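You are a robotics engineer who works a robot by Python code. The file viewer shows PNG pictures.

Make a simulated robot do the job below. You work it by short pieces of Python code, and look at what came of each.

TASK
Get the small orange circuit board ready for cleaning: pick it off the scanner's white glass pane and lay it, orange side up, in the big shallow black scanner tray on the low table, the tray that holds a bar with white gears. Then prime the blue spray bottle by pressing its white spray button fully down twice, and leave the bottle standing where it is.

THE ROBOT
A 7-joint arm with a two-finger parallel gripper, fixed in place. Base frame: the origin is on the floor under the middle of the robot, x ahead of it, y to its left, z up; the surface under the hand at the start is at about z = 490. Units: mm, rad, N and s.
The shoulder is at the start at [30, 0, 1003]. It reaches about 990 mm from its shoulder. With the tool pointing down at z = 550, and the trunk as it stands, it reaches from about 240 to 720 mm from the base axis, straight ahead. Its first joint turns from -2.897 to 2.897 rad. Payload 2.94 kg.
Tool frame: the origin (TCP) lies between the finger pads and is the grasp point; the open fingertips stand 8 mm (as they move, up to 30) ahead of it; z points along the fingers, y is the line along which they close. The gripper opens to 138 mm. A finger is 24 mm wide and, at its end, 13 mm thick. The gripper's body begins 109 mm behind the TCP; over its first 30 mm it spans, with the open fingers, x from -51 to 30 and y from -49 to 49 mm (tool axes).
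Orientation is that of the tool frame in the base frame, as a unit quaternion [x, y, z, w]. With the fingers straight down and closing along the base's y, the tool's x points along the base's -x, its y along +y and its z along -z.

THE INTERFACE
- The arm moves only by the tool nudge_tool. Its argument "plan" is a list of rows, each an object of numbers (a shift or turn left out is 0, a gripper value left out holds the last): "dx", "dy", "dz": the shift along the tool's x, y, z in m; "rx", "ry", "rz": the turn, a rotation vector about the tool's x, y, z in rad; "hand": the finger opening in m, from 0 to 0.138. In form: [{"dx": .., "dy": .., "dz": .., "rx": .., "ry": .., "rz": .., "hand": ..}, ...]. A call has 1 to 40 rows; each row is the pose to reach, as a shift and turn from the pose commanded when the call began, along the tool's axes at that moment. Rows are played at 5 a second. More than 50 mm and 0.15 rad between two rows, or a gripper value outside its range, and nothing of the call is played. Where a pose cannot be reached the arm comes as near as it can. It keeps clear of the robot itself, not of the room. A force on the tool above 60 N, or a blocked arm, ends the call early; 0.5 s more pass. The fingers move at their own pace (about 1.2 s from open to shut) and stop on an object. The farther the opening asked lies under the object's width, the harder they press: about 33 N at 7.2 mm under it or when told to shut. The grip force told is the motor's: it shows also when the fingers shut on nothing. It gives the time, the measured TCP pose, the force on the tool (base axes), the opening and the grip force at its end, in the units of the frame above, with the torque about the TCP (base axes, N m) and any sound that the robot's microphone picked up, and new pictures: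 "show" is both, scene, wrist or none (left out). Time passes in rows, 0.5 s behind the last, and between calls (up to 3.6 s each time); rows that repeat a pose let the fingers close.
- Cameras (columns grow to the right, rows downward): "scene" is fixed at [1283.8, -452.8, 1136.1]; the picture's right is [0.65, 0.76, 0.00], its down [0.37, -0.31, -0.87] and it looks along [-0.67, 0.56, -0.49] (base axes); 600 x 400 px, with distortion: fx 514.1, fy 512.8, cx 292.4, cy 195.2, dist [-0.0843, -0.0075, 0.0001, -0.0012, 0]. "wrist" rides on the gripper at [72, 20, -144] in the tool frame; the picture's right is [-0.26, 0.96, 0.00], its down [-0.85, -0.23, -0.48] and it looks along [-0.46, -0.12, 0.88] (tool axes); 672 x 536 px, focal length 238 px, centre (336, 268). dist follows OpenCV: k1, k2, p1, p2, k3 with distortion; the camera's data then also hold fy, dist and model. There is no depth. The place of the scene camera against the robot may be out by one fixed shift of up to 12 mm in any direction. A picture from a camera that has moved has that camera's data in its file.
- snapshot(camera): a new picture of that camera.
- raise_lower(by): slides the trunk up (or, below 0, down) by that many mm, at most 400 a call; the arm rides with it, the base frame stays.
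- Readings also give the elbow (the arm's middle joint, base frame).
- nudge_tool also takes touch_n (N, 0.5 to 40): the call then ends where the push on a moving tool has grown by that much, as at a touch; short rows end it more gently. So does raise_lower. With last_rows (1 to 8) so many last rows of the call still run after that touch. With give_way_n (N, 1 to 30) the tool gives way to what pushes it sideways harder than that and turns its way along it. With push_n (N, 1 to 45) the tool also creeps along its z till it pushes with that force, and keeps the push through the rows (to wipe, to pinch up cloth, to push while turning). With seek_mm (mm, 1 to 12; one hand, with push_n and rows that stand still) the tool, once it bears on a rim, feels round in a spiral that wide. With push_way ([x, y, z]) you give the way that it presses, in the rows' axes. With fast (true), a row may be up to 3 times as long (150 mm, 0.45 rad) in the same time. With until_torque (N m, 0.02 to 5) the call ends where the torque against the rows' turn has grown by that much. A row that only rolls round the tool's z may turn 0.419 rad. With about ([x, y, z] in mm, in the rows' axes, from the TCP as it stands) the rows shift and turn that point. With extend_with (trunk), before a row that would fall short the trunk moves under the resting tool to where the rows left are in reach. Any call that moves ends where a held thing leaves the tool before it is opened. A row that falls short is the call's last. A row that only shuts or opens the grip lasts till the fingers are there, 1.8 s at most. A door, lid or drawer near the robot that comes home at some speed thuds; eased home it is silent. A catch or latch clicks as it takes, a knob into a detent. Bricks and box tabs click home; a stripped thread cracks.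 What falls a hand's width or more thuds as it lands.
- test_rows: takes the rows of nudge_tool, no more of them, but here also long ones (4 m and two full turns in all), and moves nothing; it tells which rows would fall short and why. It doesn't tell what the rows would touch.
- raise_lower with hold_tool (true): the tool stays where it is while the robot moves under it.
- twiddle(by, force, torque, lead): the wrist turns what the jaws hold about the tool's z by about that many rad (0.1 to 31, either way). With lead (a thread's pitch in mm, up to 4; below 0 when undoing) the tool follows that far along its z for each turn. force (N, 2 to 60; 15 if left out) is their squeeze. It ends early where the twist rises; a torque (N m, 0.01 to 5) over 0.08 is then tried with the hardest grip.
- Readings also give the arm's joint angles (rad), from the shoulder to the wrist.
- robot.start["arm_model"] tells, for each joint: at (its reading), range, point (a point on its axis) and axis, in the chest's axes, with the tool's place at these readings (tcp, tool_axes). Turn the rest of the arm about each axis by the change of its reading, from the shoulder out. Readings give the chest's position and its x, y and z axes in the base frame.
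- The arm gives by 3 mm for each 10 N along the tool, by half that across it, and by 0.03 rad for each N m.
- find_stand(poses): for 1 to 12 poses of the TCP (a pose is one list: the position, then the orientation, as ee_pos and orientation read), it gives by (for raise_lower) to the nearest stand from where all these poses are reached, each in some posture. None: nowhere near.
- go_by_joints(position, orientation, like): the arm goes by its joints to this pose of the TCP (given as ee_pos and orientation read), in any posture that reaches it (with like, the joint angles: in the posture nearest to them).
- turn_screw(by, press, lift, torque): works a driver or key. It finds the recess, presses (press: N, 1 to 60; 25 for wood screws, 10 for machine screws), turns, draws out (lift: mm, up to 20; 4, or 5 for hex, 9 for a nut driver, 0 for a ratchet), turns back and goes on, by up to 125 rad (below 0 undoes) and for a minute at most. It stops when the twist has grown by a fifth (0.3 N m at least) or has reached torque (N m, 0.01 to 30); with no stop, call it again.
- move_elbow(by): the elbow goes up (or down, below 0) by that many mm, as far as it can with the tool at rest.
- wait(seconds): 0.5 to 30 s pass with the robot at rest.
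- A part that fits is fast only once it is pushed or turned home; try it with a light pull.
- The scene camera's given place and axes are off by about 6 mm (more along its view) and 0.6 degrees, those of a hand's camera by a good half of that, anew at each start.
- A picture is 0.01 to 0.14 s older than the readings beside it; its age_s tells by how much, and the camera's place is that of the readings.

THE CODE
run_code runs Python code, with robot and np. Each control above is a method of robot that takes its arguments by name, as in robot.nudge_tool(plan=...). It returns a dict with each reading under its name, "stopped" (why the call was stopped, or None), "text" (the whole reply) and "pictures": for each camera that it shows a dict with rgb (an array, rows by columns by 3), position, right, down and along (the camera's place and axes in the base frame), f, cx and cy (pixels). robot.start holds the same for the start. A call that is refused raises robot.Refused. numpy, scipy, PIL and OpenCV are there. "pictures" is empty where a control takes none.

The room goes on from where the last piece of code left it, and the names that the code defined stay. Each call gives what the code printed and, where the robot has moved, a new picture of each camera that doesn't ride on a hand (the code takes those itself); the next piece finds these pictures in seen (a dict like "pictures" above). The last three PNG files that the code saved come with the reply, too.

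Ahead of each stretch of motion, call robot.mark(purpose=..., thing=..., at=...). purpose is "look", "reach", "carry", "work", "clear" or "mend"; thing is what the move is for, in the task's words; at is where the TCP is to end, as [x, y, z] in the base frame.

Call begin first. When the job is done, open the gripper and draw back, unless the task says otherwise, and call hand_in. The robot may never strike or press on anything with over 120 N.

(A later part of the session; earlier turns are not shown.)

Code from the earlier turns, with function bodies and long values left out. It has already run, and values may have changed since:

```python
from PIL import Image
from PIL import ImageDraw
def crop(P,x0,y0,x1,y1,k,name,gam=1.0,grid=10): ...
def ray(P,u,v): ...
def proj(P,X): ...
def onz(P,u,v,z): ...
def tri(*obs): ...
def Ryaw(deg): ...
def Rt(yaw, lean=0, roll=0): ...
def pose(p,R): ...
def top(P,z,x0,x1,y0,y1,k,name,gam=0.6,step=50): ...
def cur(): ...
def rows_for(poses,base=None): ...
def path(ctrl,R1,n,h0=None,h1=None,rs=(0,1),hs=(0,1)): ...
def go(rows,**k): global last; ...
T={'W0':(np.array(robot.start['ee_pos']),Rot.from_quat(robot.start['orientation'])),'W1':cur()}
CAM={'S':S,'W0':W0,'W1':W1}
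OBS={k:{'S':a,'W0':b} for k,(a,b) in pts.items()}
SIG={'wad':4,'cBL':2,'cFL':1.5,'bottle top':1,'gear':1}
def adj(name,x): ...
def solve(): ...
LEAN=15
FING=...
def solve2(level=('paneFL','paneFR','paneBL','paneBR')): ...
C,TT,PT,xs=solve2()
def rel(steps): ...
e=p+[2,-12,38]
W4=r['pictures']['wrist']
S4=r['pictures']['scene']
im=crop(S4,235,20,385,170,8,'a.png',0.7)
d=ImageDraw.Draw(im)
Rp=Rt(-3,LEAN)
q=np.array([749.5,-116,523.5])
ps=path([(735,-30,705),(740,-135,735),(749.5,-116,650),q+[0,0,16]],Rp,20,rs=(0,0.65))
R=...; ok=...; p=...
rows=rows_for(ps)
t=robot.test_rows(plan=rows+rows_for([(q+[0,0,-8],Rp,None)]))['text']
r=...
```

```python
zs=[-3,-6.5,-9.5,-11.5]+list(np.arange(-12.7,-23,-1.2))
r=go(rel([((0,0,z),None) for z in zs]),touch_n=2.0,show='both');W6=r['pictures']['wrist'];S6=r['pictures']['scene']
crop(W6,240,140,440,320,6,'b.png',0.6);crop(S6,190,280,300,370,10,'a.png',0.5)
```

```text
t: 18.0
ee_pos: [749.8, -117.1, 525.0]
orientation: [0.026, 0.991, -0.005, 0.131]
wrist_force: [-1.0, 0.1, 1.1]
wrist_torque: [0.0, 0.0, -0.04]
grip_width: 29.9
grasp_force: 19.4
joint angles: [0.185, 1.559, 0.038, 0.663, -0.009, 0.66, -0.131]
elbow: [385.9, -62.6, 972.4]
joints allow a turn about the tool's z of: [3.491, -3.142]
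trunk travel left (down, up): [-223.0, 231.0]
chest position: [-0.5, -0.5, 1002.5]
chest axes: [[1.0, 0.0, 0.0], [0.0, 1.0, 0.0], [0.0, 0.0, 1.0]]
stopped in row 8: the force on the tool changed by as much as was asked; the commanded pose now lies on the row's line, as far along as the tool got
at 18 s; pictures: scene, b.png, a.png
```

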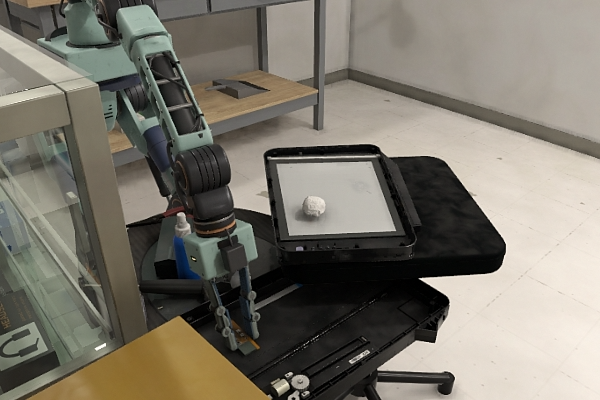

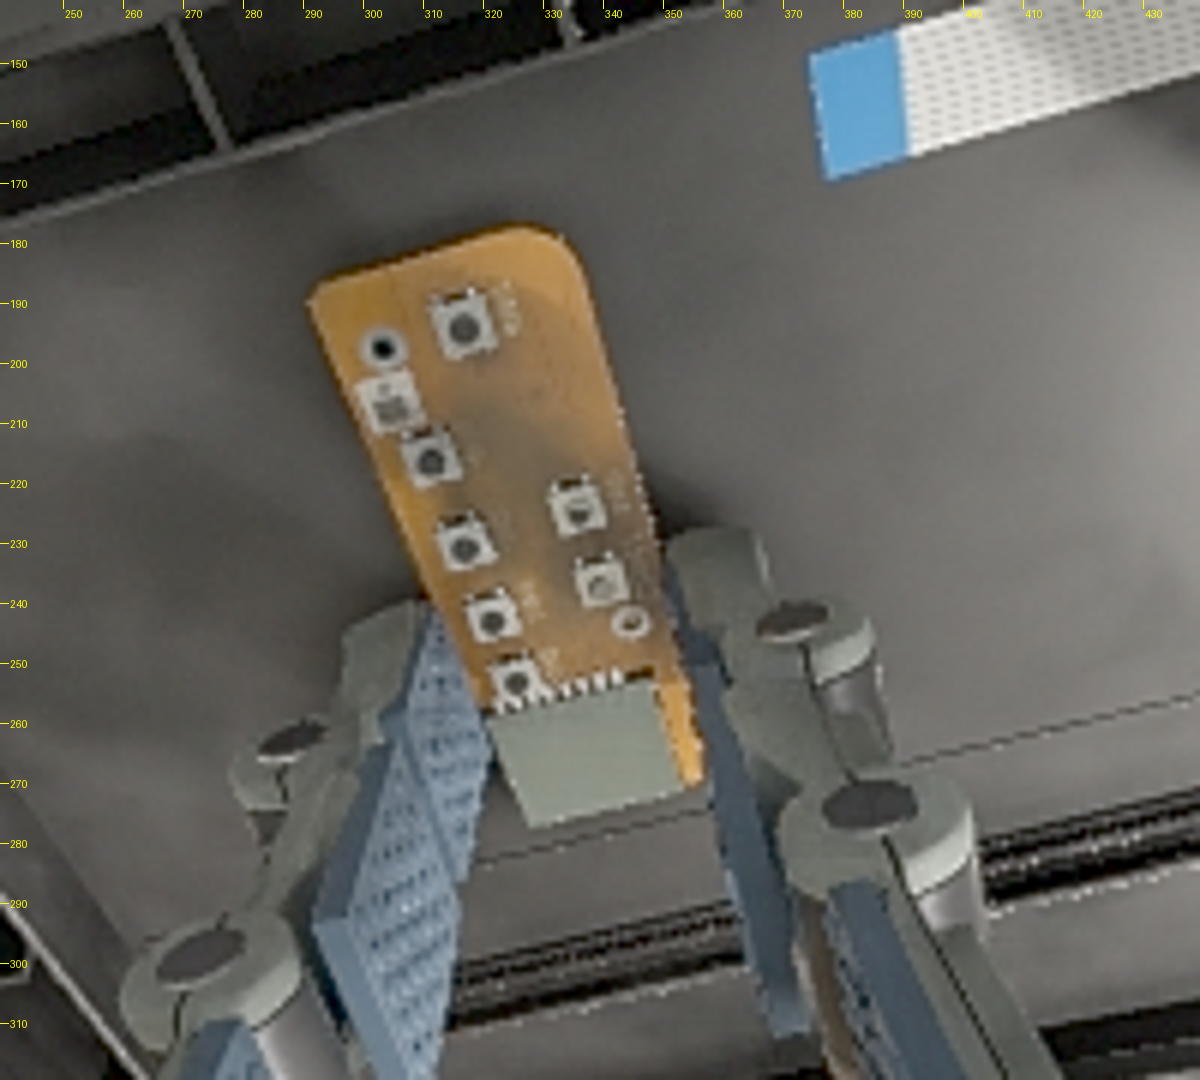

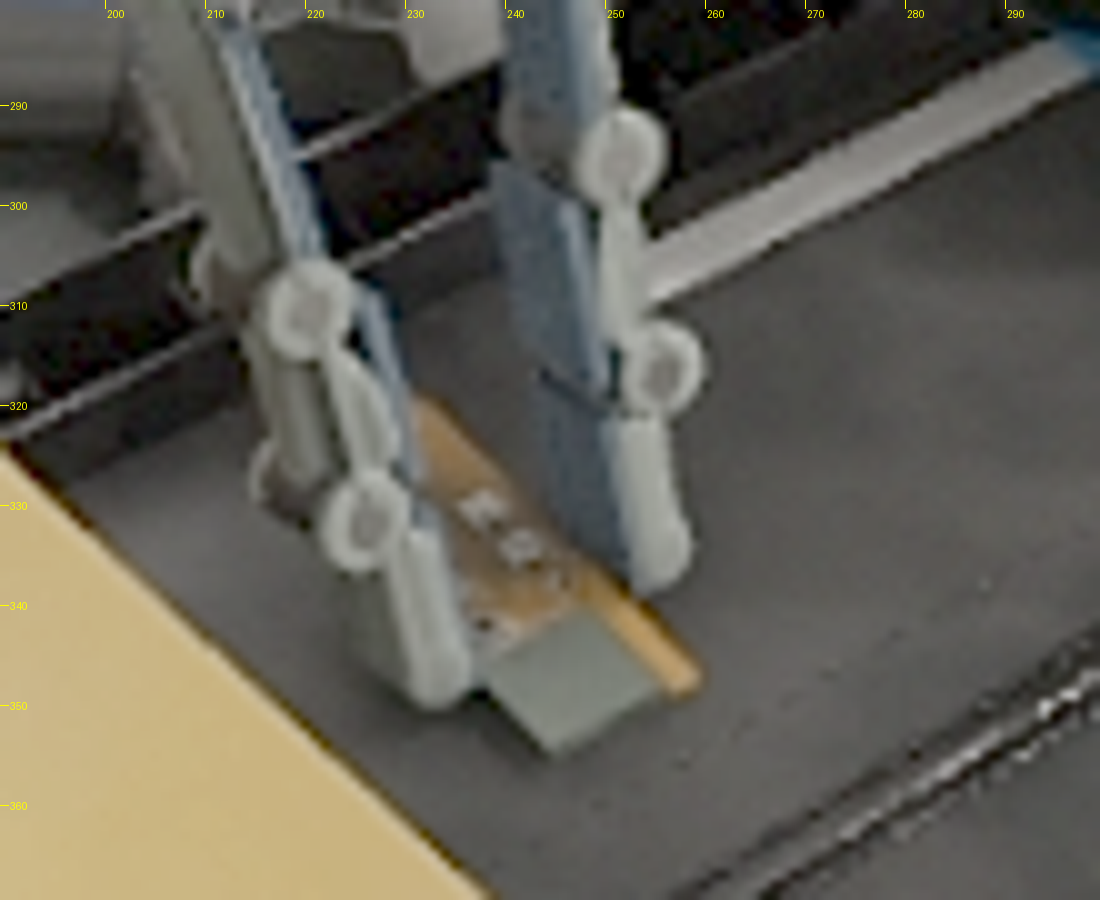

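```python
p,R=cur()
robot.mark(purpose='clear',thing='small orange circuit board',at=[float(p[0]-2),float(p[1]),float(p[2]+45)])
r=go(rel([((0,0,0),36),((0,0,0.3),42),((0,0,2),44),((0,0,9),44),((-1,0,22),44),((-2,0,36),44),((-2,0,45),44)]),show='both')
W7=r['pictures']['wrist'];S7=r['pictures']['scene'];T7=cur()
crop(W7,240,110,440,320,5,'b.png',0.6);crop(S7,190,280,300,370,8,'a.png',0.5)
Rb=Rt(-3,0);e=np.array([590,-100,715.])
ps=path([(742,-116,690),(680,-108,740),e],Rb,13,44,0,hs=(0.1,0.7));rows=rows_for(ps)
for p,R,h in ps: print(p.round(),(p+R.apply([96,20,-150])).round(),(p+R.apply([30,0,-100])).round(),round(h))
print(robot.test_rows(plan=rows)['text'])
```

```text
t: 20.7
ee_pos: [748.1, -117.0, 569.3]
orientation: [0.026, 0.991, -0.005, 0.131]
wrist_force: [-0.2, 0.1, 0.3]
wrist_torque: [-0.04, 0.0, -0.01]
grip_width: 42.5
grasp_force: 0.1
joint angles: [0.188, 1.422, 0.038, 0.817, -0.009, 0.642, -0.129]
elbow: [385.8, -65.6, 1023.6]
joints allow a turn about the tool's z of: [3.491, -3.142]
trunk travel left (down, up): [-223.0, 231.0]
chest position: [-0.4, -0.5, 1002.5]
chest axes: [[1.0, 0.0, -0.0001], [0.0, 1.0, 0.0], [0.0001, 0.0, 1.0]]
[ 748. -117.  575.] [618. -90. 695.] [ 693. -114.  663.] 44
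[ 747. -117.  589.] [618. -90. 711.] [ 693. -114.  679.] 44
[ 743. -116.  611.] [617. -89. 736.] [ 691. -113.  702.] 42
[ 737. -115.  638.] [613. -89. 765.] [ 687. -113.  729.] 35
[ 726. -114.  664.] [606. -87. 794.] [ 679. -111.  757.] 28
[ 710. -112.  687.] [594. -86. 821.] [ 666. -110.  782.] 19
[ 690. -110.  705.] [579. -84. 843.] [ 649. -108.  801.] 10
[ 667. -108.  716.] [560. -82. 857.] [ 629. -105.  813.] 2
[ 644. -105.  721.] [541. -80. 865.] [ 609. -103.  819.] 0
[ 623. -103.  721.] [523. -78. 868.] [ 589. -101.  820.] 0
[ 605. -101.  719.] [508. -76. 867.] [ 574. -100.  818.] 0
[ 594. -100.  716.] [499. -75. 866.] [564. -99. 816.] 0
[ 590. -100.  715.] [495. -75. 865.] [560. -98. 815.] 0
every row is in reach
at 21 s; pictures: scene, b.png, a.png
```

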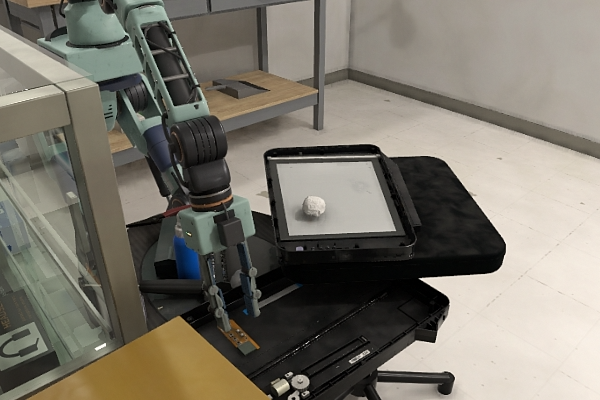

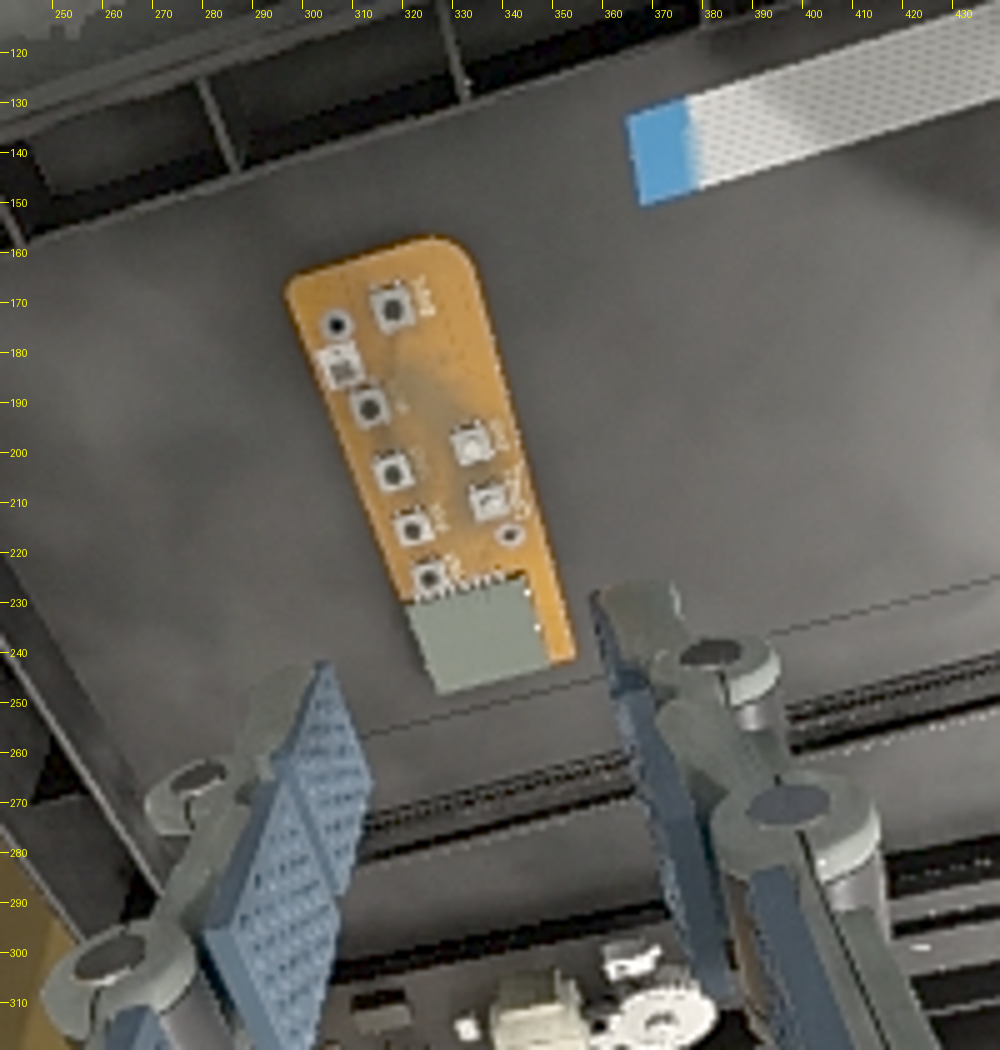

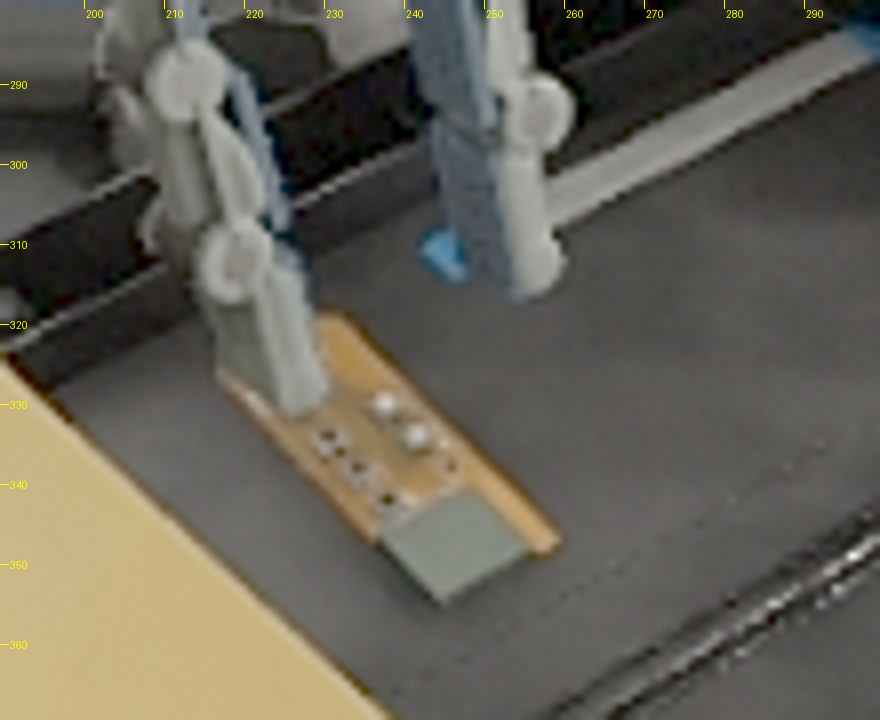

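```python
e=np.array([586,-100,706.])
ps=path([(742,-116,685),(675,-108,728),e],Rb,13)
ps=[(p,R,0 if i>=2 else None) for i,(p,R,h) in enumerate(ps)];rows=rows_for(ps)
robot.mark(purpose='reach',thing='white spray button of the blue spray bottle',at=[float(x) for x in e])
r=go(rows,show='both');W8=r['pictures']['wrist'];S8=r['pictures']['scene'];T8=cur()
crop(W8,270,110,410,280,7,'b.png',1.0);crop(S8,150,160,230,290,9,'a.png',0.9)
Image.fromarray(W8['rgb']).resize((1344,1072),Image.LANCZOS).save('w.png')
```

```text
t: 23.8
ee_pos: [585.7, -102.1, 707.2]
orientation: [0.028, 1.0, 0.003, -0.001]
wrist_force: [-0.8, -0.5, -0.5]
wrist_torque: [-0.05, -0.03, -0.04]
grip_width: 0.1
grasp_force: 23.1
joint angles: [0.195, 0.876, 0.021, 1.499, -0.016, 0.766, -0.115]
elbow: [322.5, -55.2, 1206.5]
joints allow a turn about the tool's z of: [3.84, -3.491]
trunk travel left (down, up): [-223.0, 231.0]
chest position: [-0.6, -0.5, 1002.5]
chest axes: [[1.0, 0.0, 0.0001], [0.0, 1.0, 0.0], [-0.0001, 0.0, 1.0]]
at 24 s; pictures: scene, b.png, a.png, w.png
```

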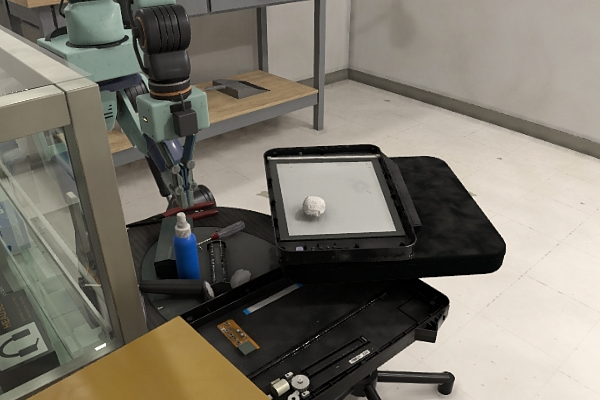

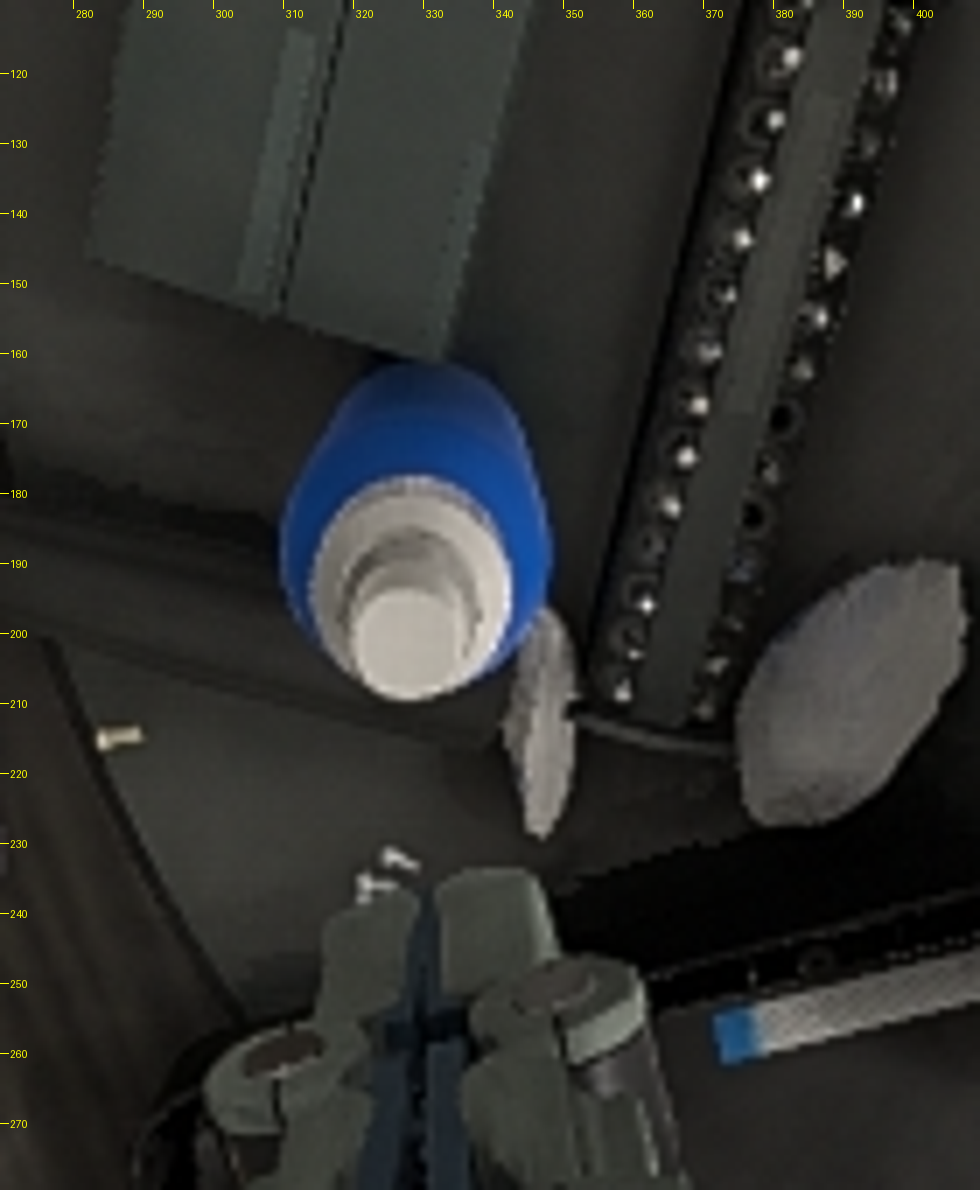

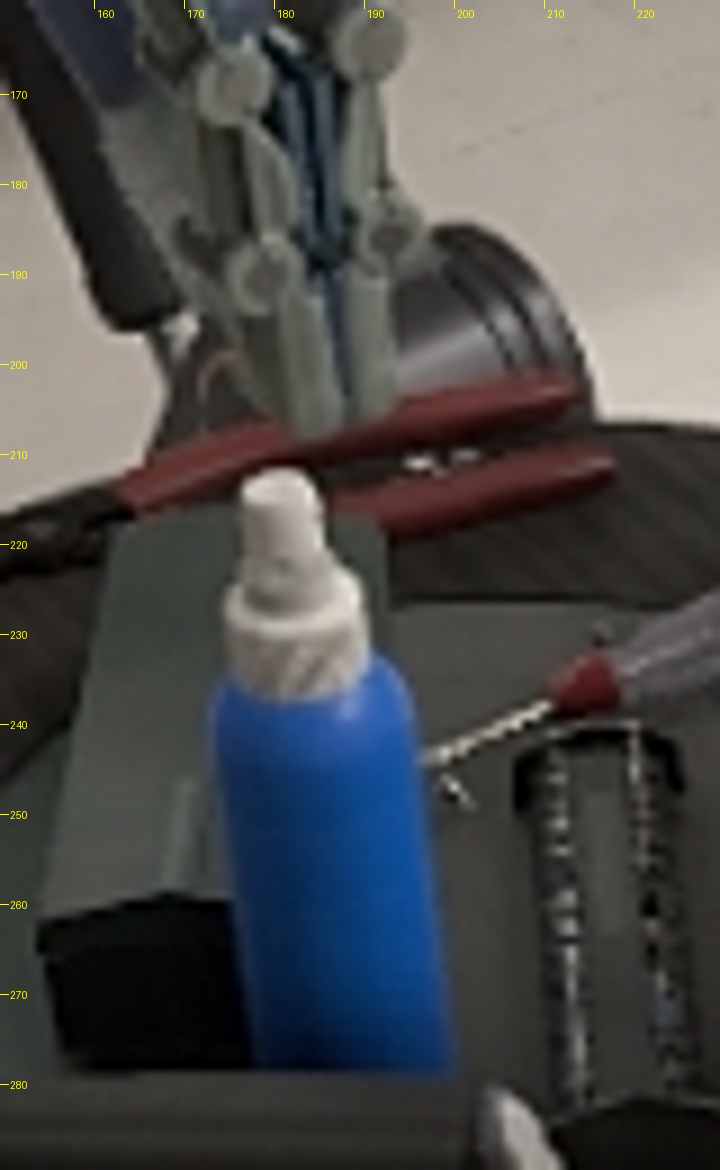

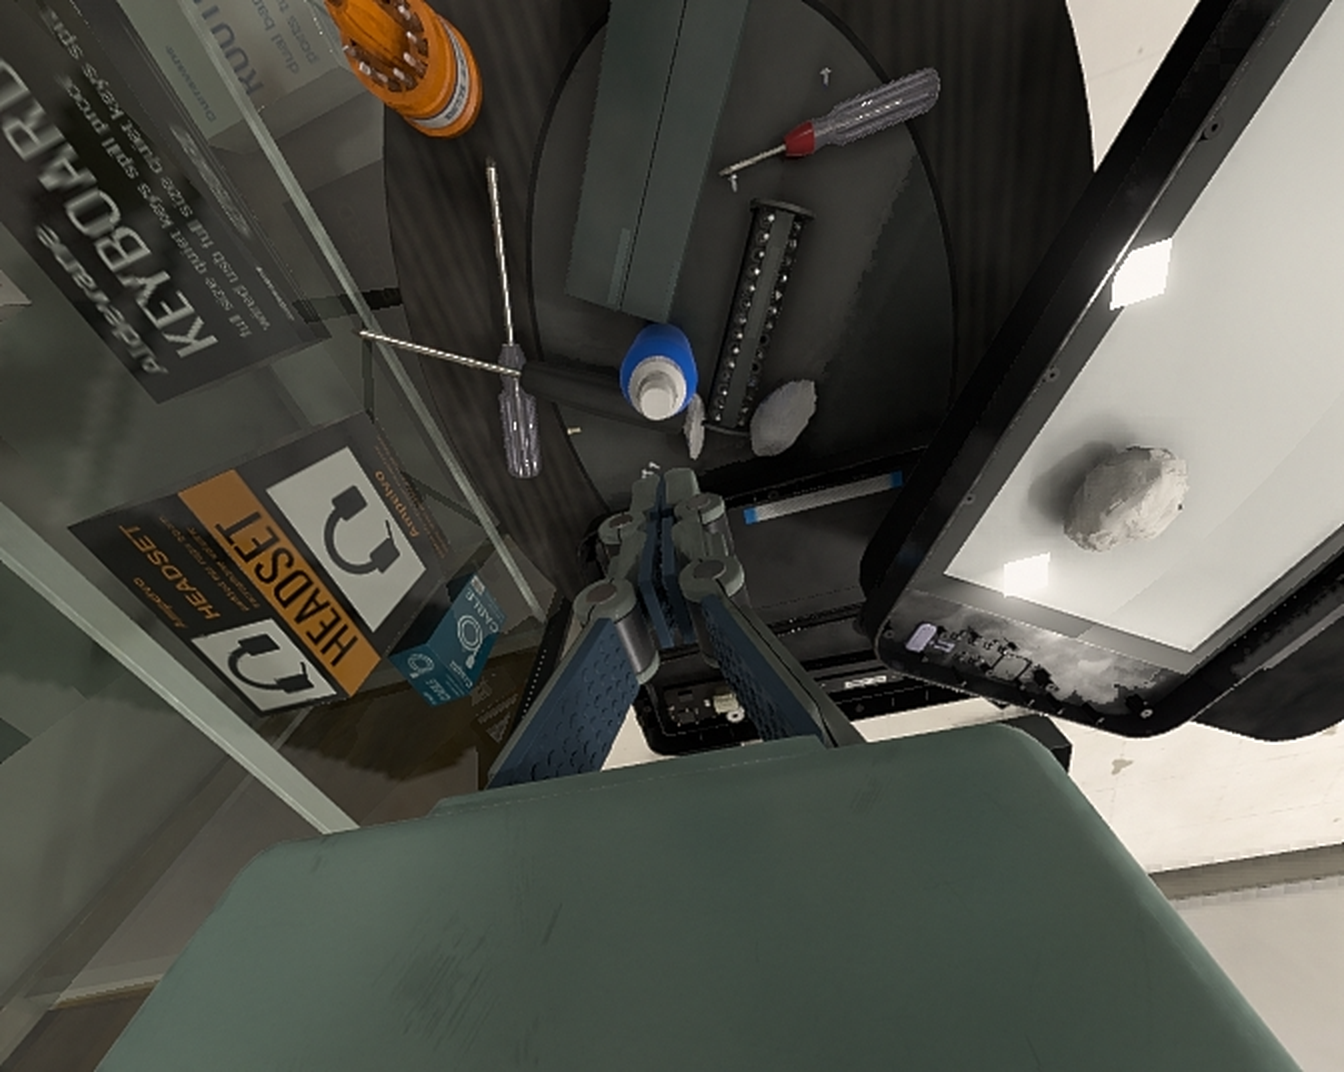

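```python
T['W8']=T8;CAM['W8']=W8
OBS['bottle top']={'S':(180.4,213.8),'W0':(221.4,270),'W8':(327.8,201.7)};SIG['bottle top']=0.5
for k,v in {'ribbon':(374.8,257.3),'paneFL':(471.7,286.5),'paneFR':(594.5,325.5),'lav':(461,318.5)}.items(): OBS[k]['W8']=v
FING+=[('W8','W8',(11.5,0),3,(330.6,236.8)),('S','W8',(-11.5,0),3,(188,206.8))]
C,TT,PT,xs=solve2()
print(PT['bottle top'],TT['W8'][0],TT['W8'][0]+TT['W8'][1].apply([0,0,30]),PT['ribbon'])
print(tri(*[(C[c],*uv) for c,uv in OBS['bottle top'].items()]))
b=PT['bottle top']
for dz in (0,5,10,15,20,25,30,40,50): print(dz,proj(C['S'],b-[0,0,dz]).round(1))
```

```text
cost 21.95492241130481 300 max 1.7439739287305542
[ 1.3208 13.9518 -1.0772 -0.0047  0.0029  0.0086  3.8223  1.2279 -4.1887
 -0.004   0.0041 -0.0031  7.9044 29.5214 30.105  29.0633 29.5    29.5
 29.5     0.0348]
[[-0.0602 -0.5289  0.8658  0.0007 -0.0016  0.001 ]
 [-0.0451  0.7886  0.0831 -0.0008  0.0005 -0.0006]
 [-0.1009 -0.2969 -0.9328  0.0001 -0.0018 -0.0007]
 [ 0.0016  0.4091 -0.4376  0.0003 -0.001  -0.0016]]
[-0.   0.2  0.4 -0.6 -0.2  0.2 -0.6 -0.6 -0.1  0.5  0.8  0.5  0.3  0.7
  0.5  0.8  0.2  0.1 -0.2 -0.2 -0.5  0.2  0.3  0.2 -0.1  0.6 -0.4  0.1
 -1.1  0.5 -0.9 -0.2  0.2 -1.4 -0.2 -0.3]
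[555.74853621 -97.8166875  642.04185149] [ 585.70159932 -101.69088792  706.76241456] [ 585.67709558 -101.51953524  676.76291394] [701.67616847 -66.67172428 491.00866596]
(array([555.7, -97.7, 642. ]), [0.2, 0.2, 0.3])
0 [180.3 213.9]
5 [180.6 216.2]
10 [180.9 218.6]
15 [181.2 220.9]
20 [181.5 223.2]
25 [181.8 225.5]
30 [182.1 227.8]
40 [182.7 232.3]
50 [183.3 236.8]
at 24 s; pictures: none, as the robot has not moved
```

```python
p0=np.array([585.7,-101.7,706.9]);e=np.array([555.7,-97.9,676.])
ts=(1-np.cos(np.pi*np.arange(1,7)/6))/2;c1=np.array([555.7,-97.9,702])
robot.mark(purpose='reach',thing='white spray button of the blue spray bottle',at=[float(x) for x in e])
r=go(rel([((1-s)**2*p0+2*s*(1-s)*c1+s*s*e-p0,None) for s in ts]),show='both');W9=r['pictures']['wrist'];S9=r['pictures']['scene']
crop(W9,280,170,390,290,8,'b.png',0.9);crop(S9,150,180,215,260,12,'a.png',0.9)
```

```text
t: 25.4
ee_pos: [555.6, -97.7, 674.9]
orientation: [0.026, 1.0, 0.003, 0.0]
wrist_force: [0.4, 0.8, -0.8]
wrist_torque: [0.01, 0.01, 0.0]
grip_width: 0.1
grasp_force: 23.5
joint angles: [0.197, 0.874, 0.019, 1.627, -0.016, 0.642, -0.117]
elbow: [320.6, -58.8, 1207.7]
joints allow a turn about the tool's z of: [3.84, -3.665]
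trunk travel left (down, up): [-223.0, 231.0]
chest position: [-0.5, -0.5, 1002.5]
chest axes: [[1.0, 0.0, 0.0], [0.0, 1.0, 0.0], [0.0, 0.0, 1.0]]
at 25 s; pictures: scene, b.png, a.png
```

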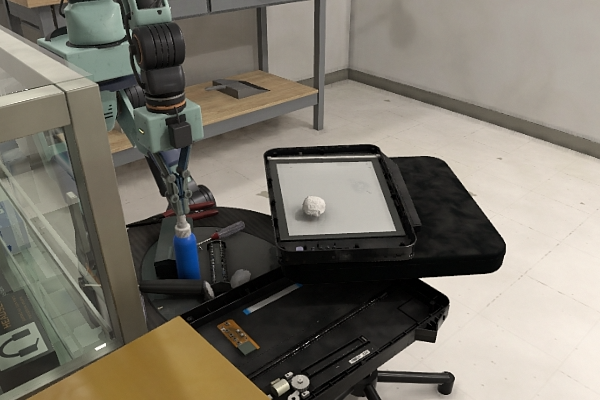

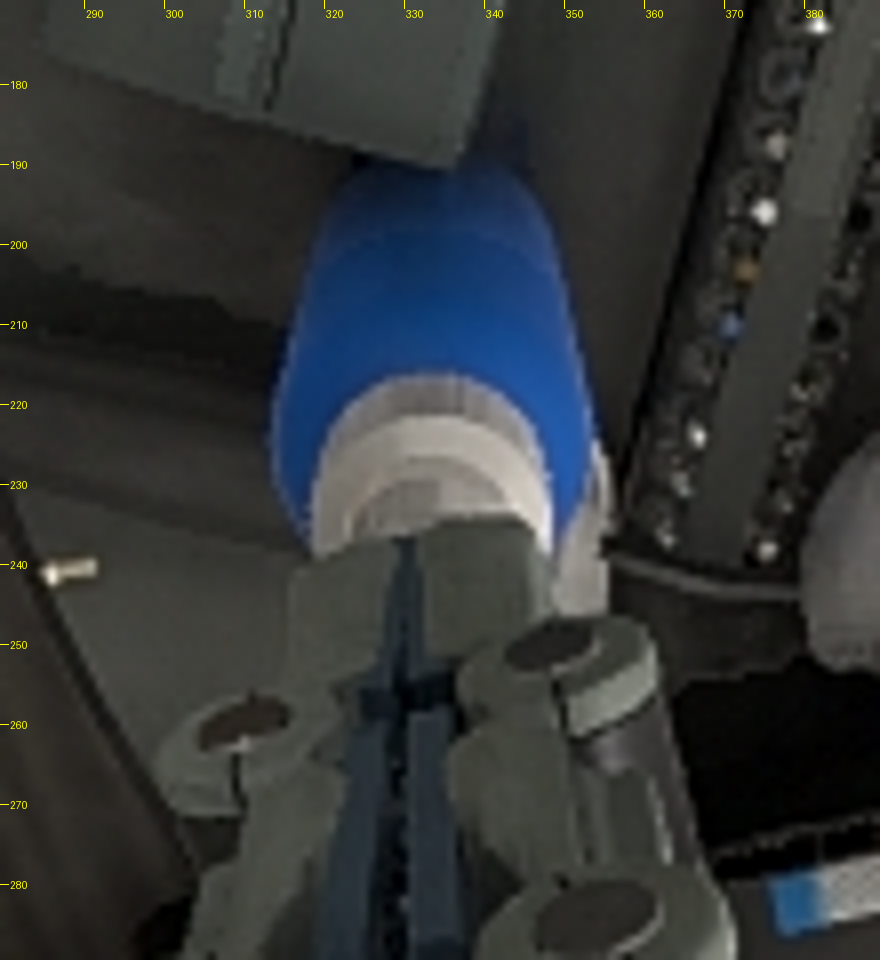

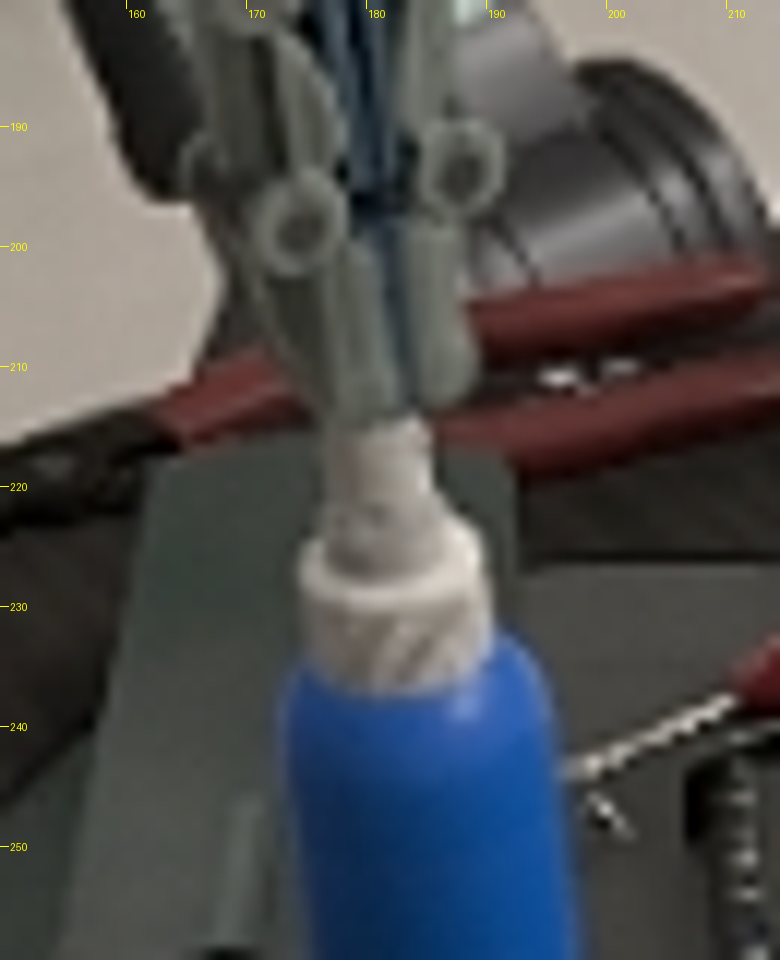

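```python
robot.mark(purpose='work',thing='white spray button of the blue spray bottle',at=[555.7,-97.9,665.0])
r=go(rel([((0,0,z),None) for z in (-3,-6,-9,-11.5,-13.5)]),touch_n=35,show='both');Wa=r['pictures']['wrist'];Sa=r['pictures']['scene']
crop(Wa,280,170,390,290,8,'b.png',0.9);crop(Sa,150,180,215,260,12,'a.png',0.9)
```

```text
t: 26.7
ee_pos: [557.6, -96.7, 667.4]
orientation: [0.027, 1.0, 0.003, 0.002]
wrist_force: [-1.7, 0.7, 10.8]
wrist_torque: [-0.03, 0.05, -0.01]
grip_width: 0.1
grasp_force: 27.0
joint angles: [0.197, 0.895, 0.019, 1.614, -0.017, 0.632, -0.117]
elbow: [325.3, -58.0, 1202.6]
joints allow a turn about the tool's z of: [3.84, -3.665]
trunk travel left (down, up): [-223.0, 231.0]
chest position: [-0.4, 0.8, 1002.3]
chest axes: [[1.0, 0.0, 0.0012], [0.0, 1.0, -0.0002], [-0.0012, 0.0002, 1.0]]
heard: click
at 27 s; pictures: scene, b.png, a.png
```

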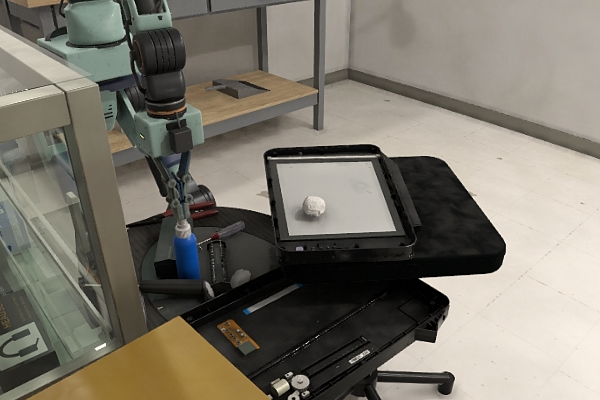

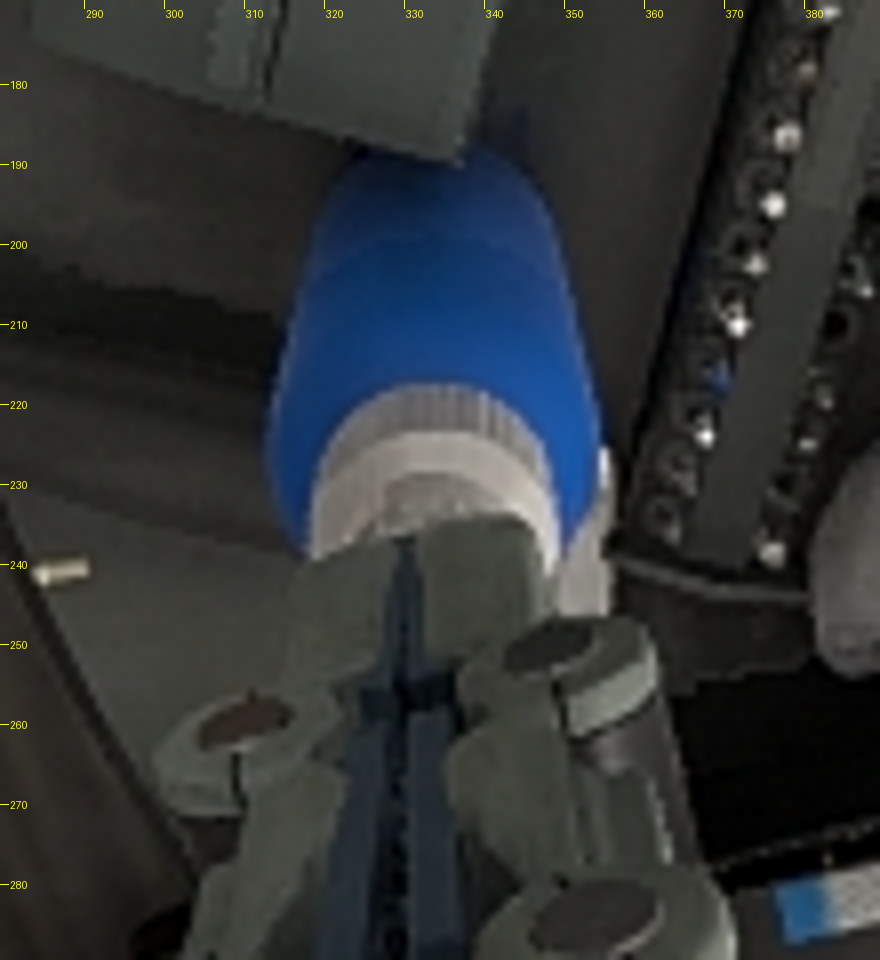

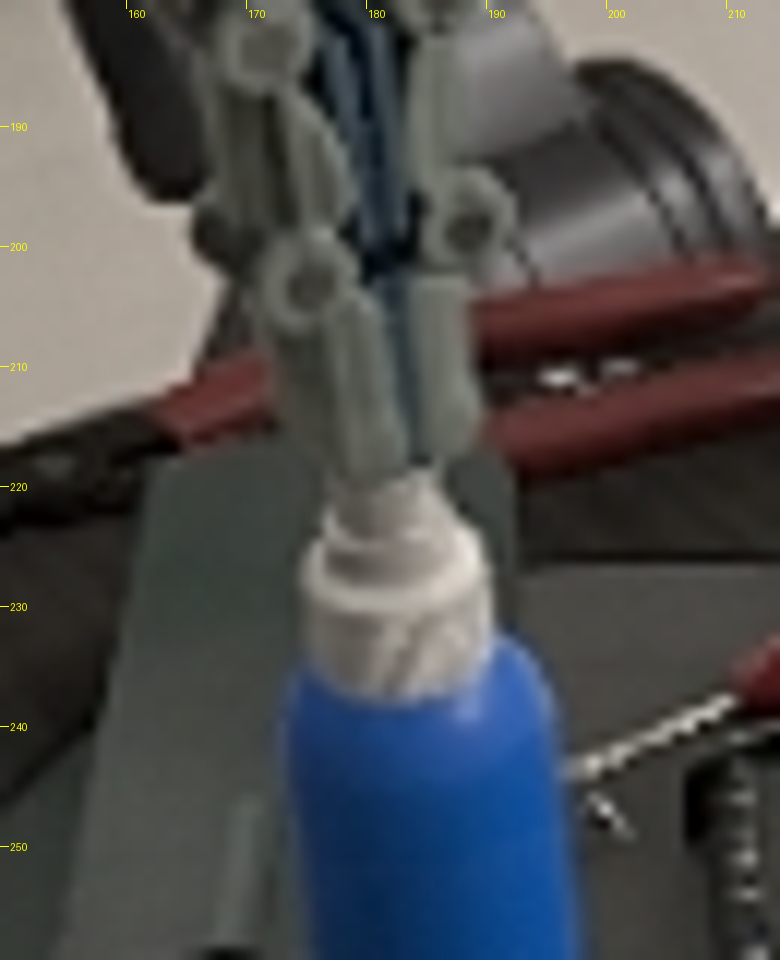

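```python
r=go(rel([((-0.6,0,-1.3),None),((-1.0,0,-2.5),None)]),touch_n=20,show='both');Wb=r['pictures']['wrist'];Sb=r['pictures']['scene']
crop(Wb,280,170,390,290,8,'b.png',0.9);crop(Sb,150,180,215,260,12,'a.png',0.9)
```

```text
t: 27.2
ee_pos: [556.1, -95.9, 667.8]
orientation: [0.027, 1.0, 0.002, 0.003]
wrist_force: [-1.2, 0.3, 16.3]
wrist_torque: [0.02, 0.07, 0.03]
grip_width: 0.1
grasp_force: 26.5
joint angles: [0.197, 0.894, 0.019, 1.618, -0.017, 0.627, -0.117]
elbow: [329.7, -58.9, 1201.1]
joints allow a turn about the tool's z of: [3.84, -3.665]
trunk travel left (down, up): [-223.0, 231.0]
chest position: [-0.6, 0.9, 1002.3]
chest axes: [[1.0, 0.0, 0.0016], [0.0, 1.0, -0.0003], [-0.0016, 0.0003, 1.0]]
at 27 s; pictures: scene, b.png, a.png
```

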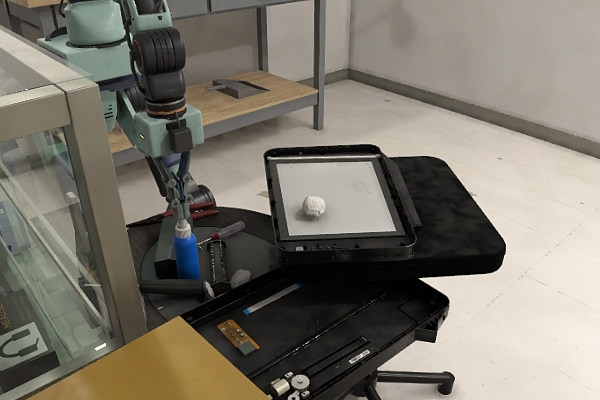

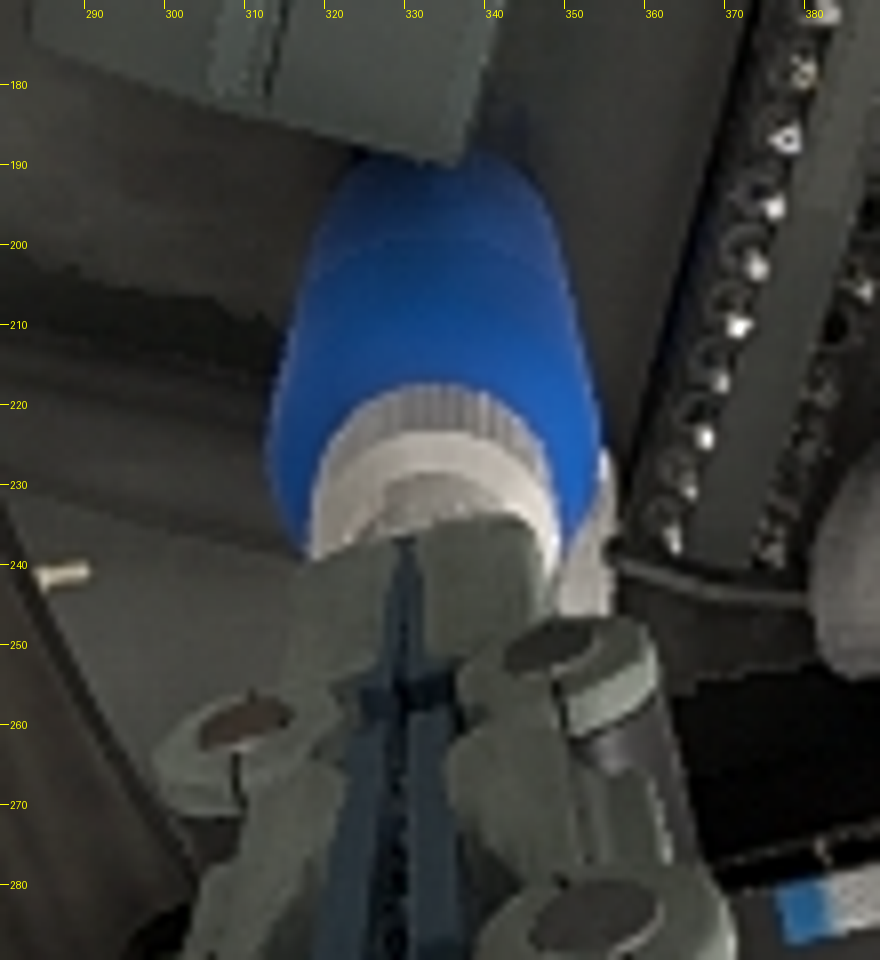

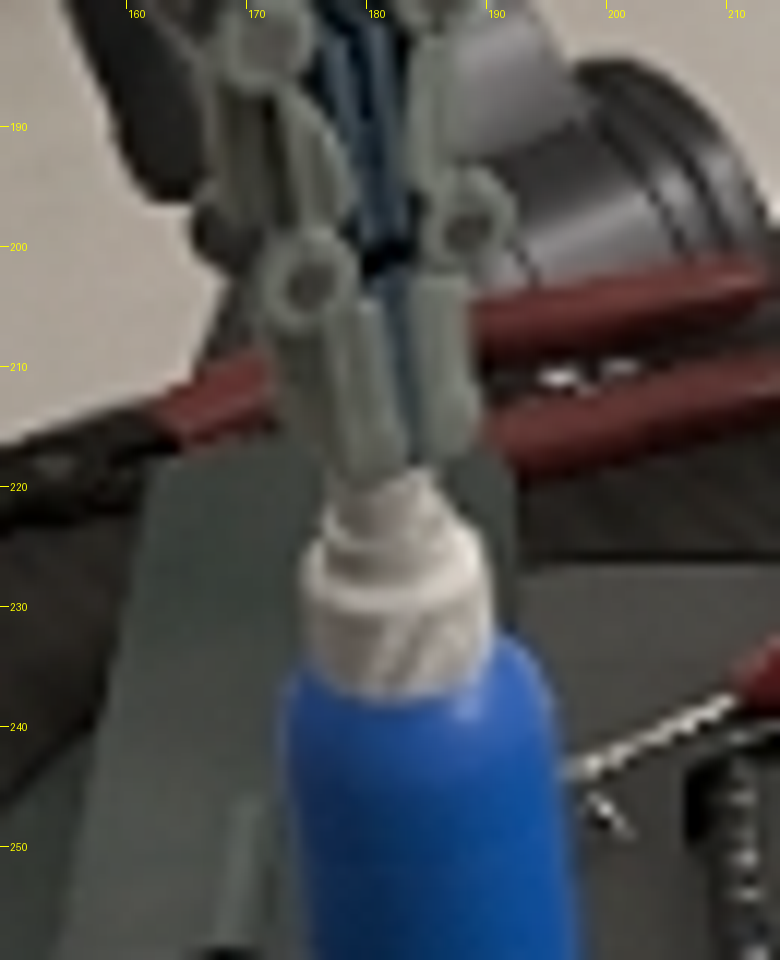

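```python
robot.mark(purpose='work',thing='white spray button of the blue spray bottle',at=[555.7,-97.9,676.0])
r=go(rel([((0.5,0,3),None),((0.7,0,8),None),((0.7,0,13),None),((0.7,0,16),None)]),show='both');Wc=r['pictures']['wrist'];Sc=r['pictures']['scene']
crop(Wc,280,170,390,290,8,'b.png',0.9);crop(Sc,150,180,215,260,12,'a.png',0.9)
```

```text
t: 28.3
ee_pos: [554.8, -96.2, 674.8]
orientation: [0.029, 1.0, 0.002, -0.001]
wrist_force: [0.5, 0.6, -0.3]
wrist_torque: [0.01, -0.02, -0.02]
grip_width: 0.1
grasp_force: 23.2
joint angles: [0.199, 0.874, 0.019, 1.627, -0.016, 0.642, -0.119]
elbow: [322.4, -56.2, 1209.6]
joints allow a turn about the tool's z of: [3.84, -3.665]
trunk travel left (down, up): [-223.0, 231.0]
chest position: [-1.3, 0.1, 1002.1]
chest axes: [[1.0, 0.0, 0.0001], [0.0, 1.0, 0.0], [-0.0001, 0.0, 1.0]]
at 28 s; pictures: scene, b.png, a.png
```

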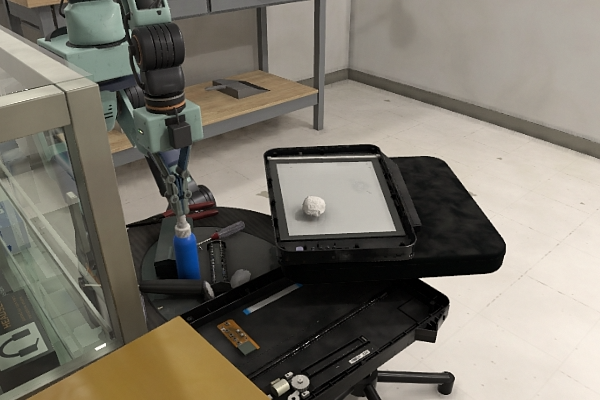

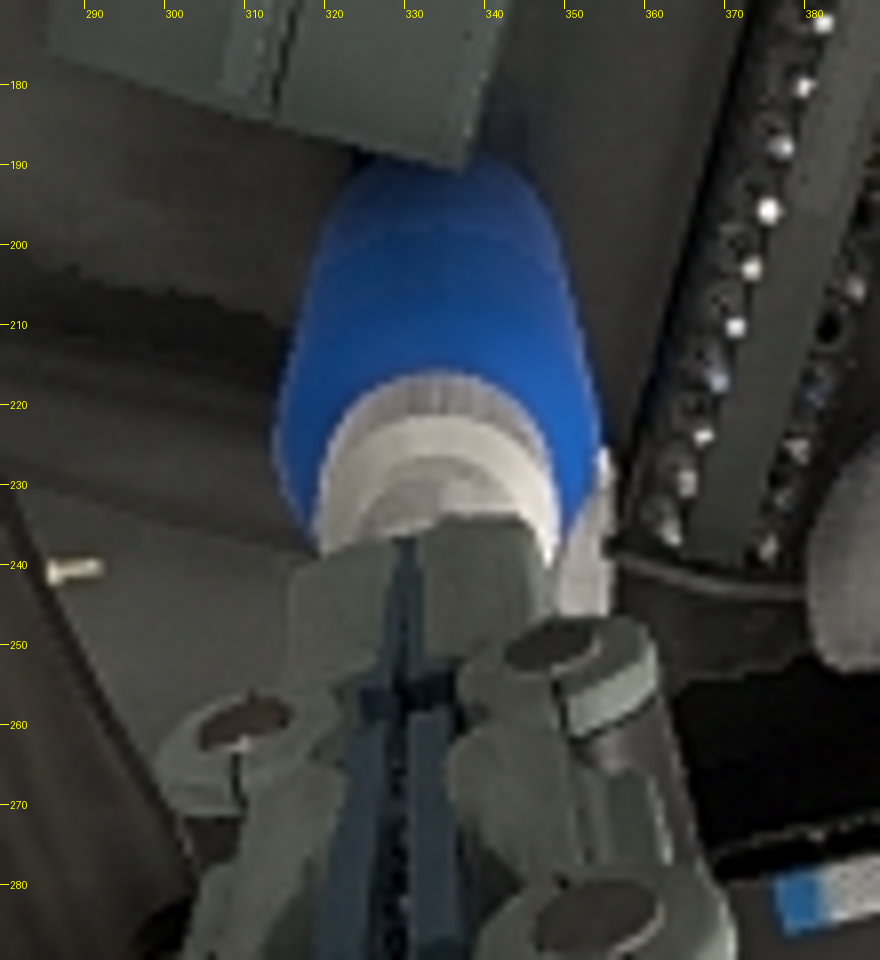

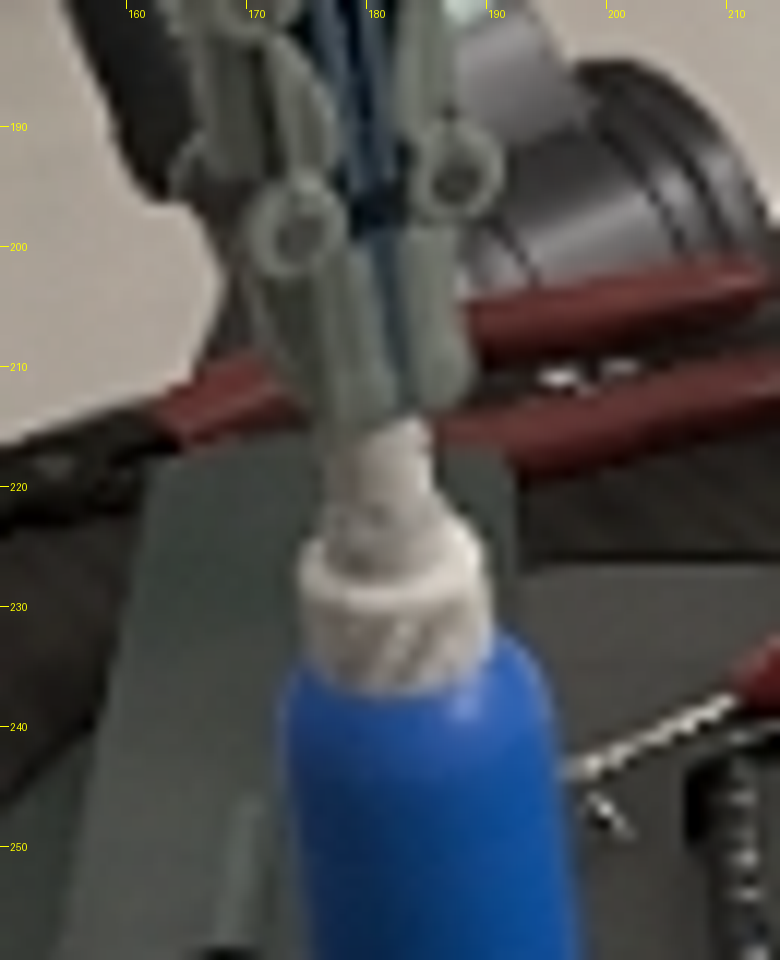

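```python
robot.mark(purpose='work',thing='white spray button of the blue spray bottle',at=[555.7,-97.5,667.0])
r=go(rel([((0,0.3,-3),None),((0,0.3,-7),None),((-0.4,0.3,-11),None),((-0.8,0.3,-14),None),((-1.0,0.3,-16),None)]),touch_n=35,show='both');Wd=r['pictures']['wrist'];Sd=r['pictures']['scene']
crop(Sd,150,180,215,260,12,'a.png',0.9)
```

```text
t: 29.5
ee_pos: [555.9, -97.9, 668.7]
orientation: [0.027, 1.0, 0.003, 0.002]
wrist_force: [-1.8, 0.5, 16.5]
wrist_torque: [0.0, 0.06, 0.01]
grip_width: 0.1
grasp_force: 26.9
joint angles: [0.199, 0.894, 0.019, 1.621, -0.016, 0.623, -0.119]
elbow: [327.8, -58.8, 1202.0]
joints allow a turn about the tool's z of: [3.84, -3.665]
trunk travel left (down, up): [-223.0, 231.0]
chest position: [-0.7, 0.9, 1003.2]
chest axes: [[1.0, 0.0, 0.0016], [0.0, 1.0, -0.0003], [-0.0016, 0.0003, 1.0]]
heard: click
at 30 s; pictures: scene, a.png
```

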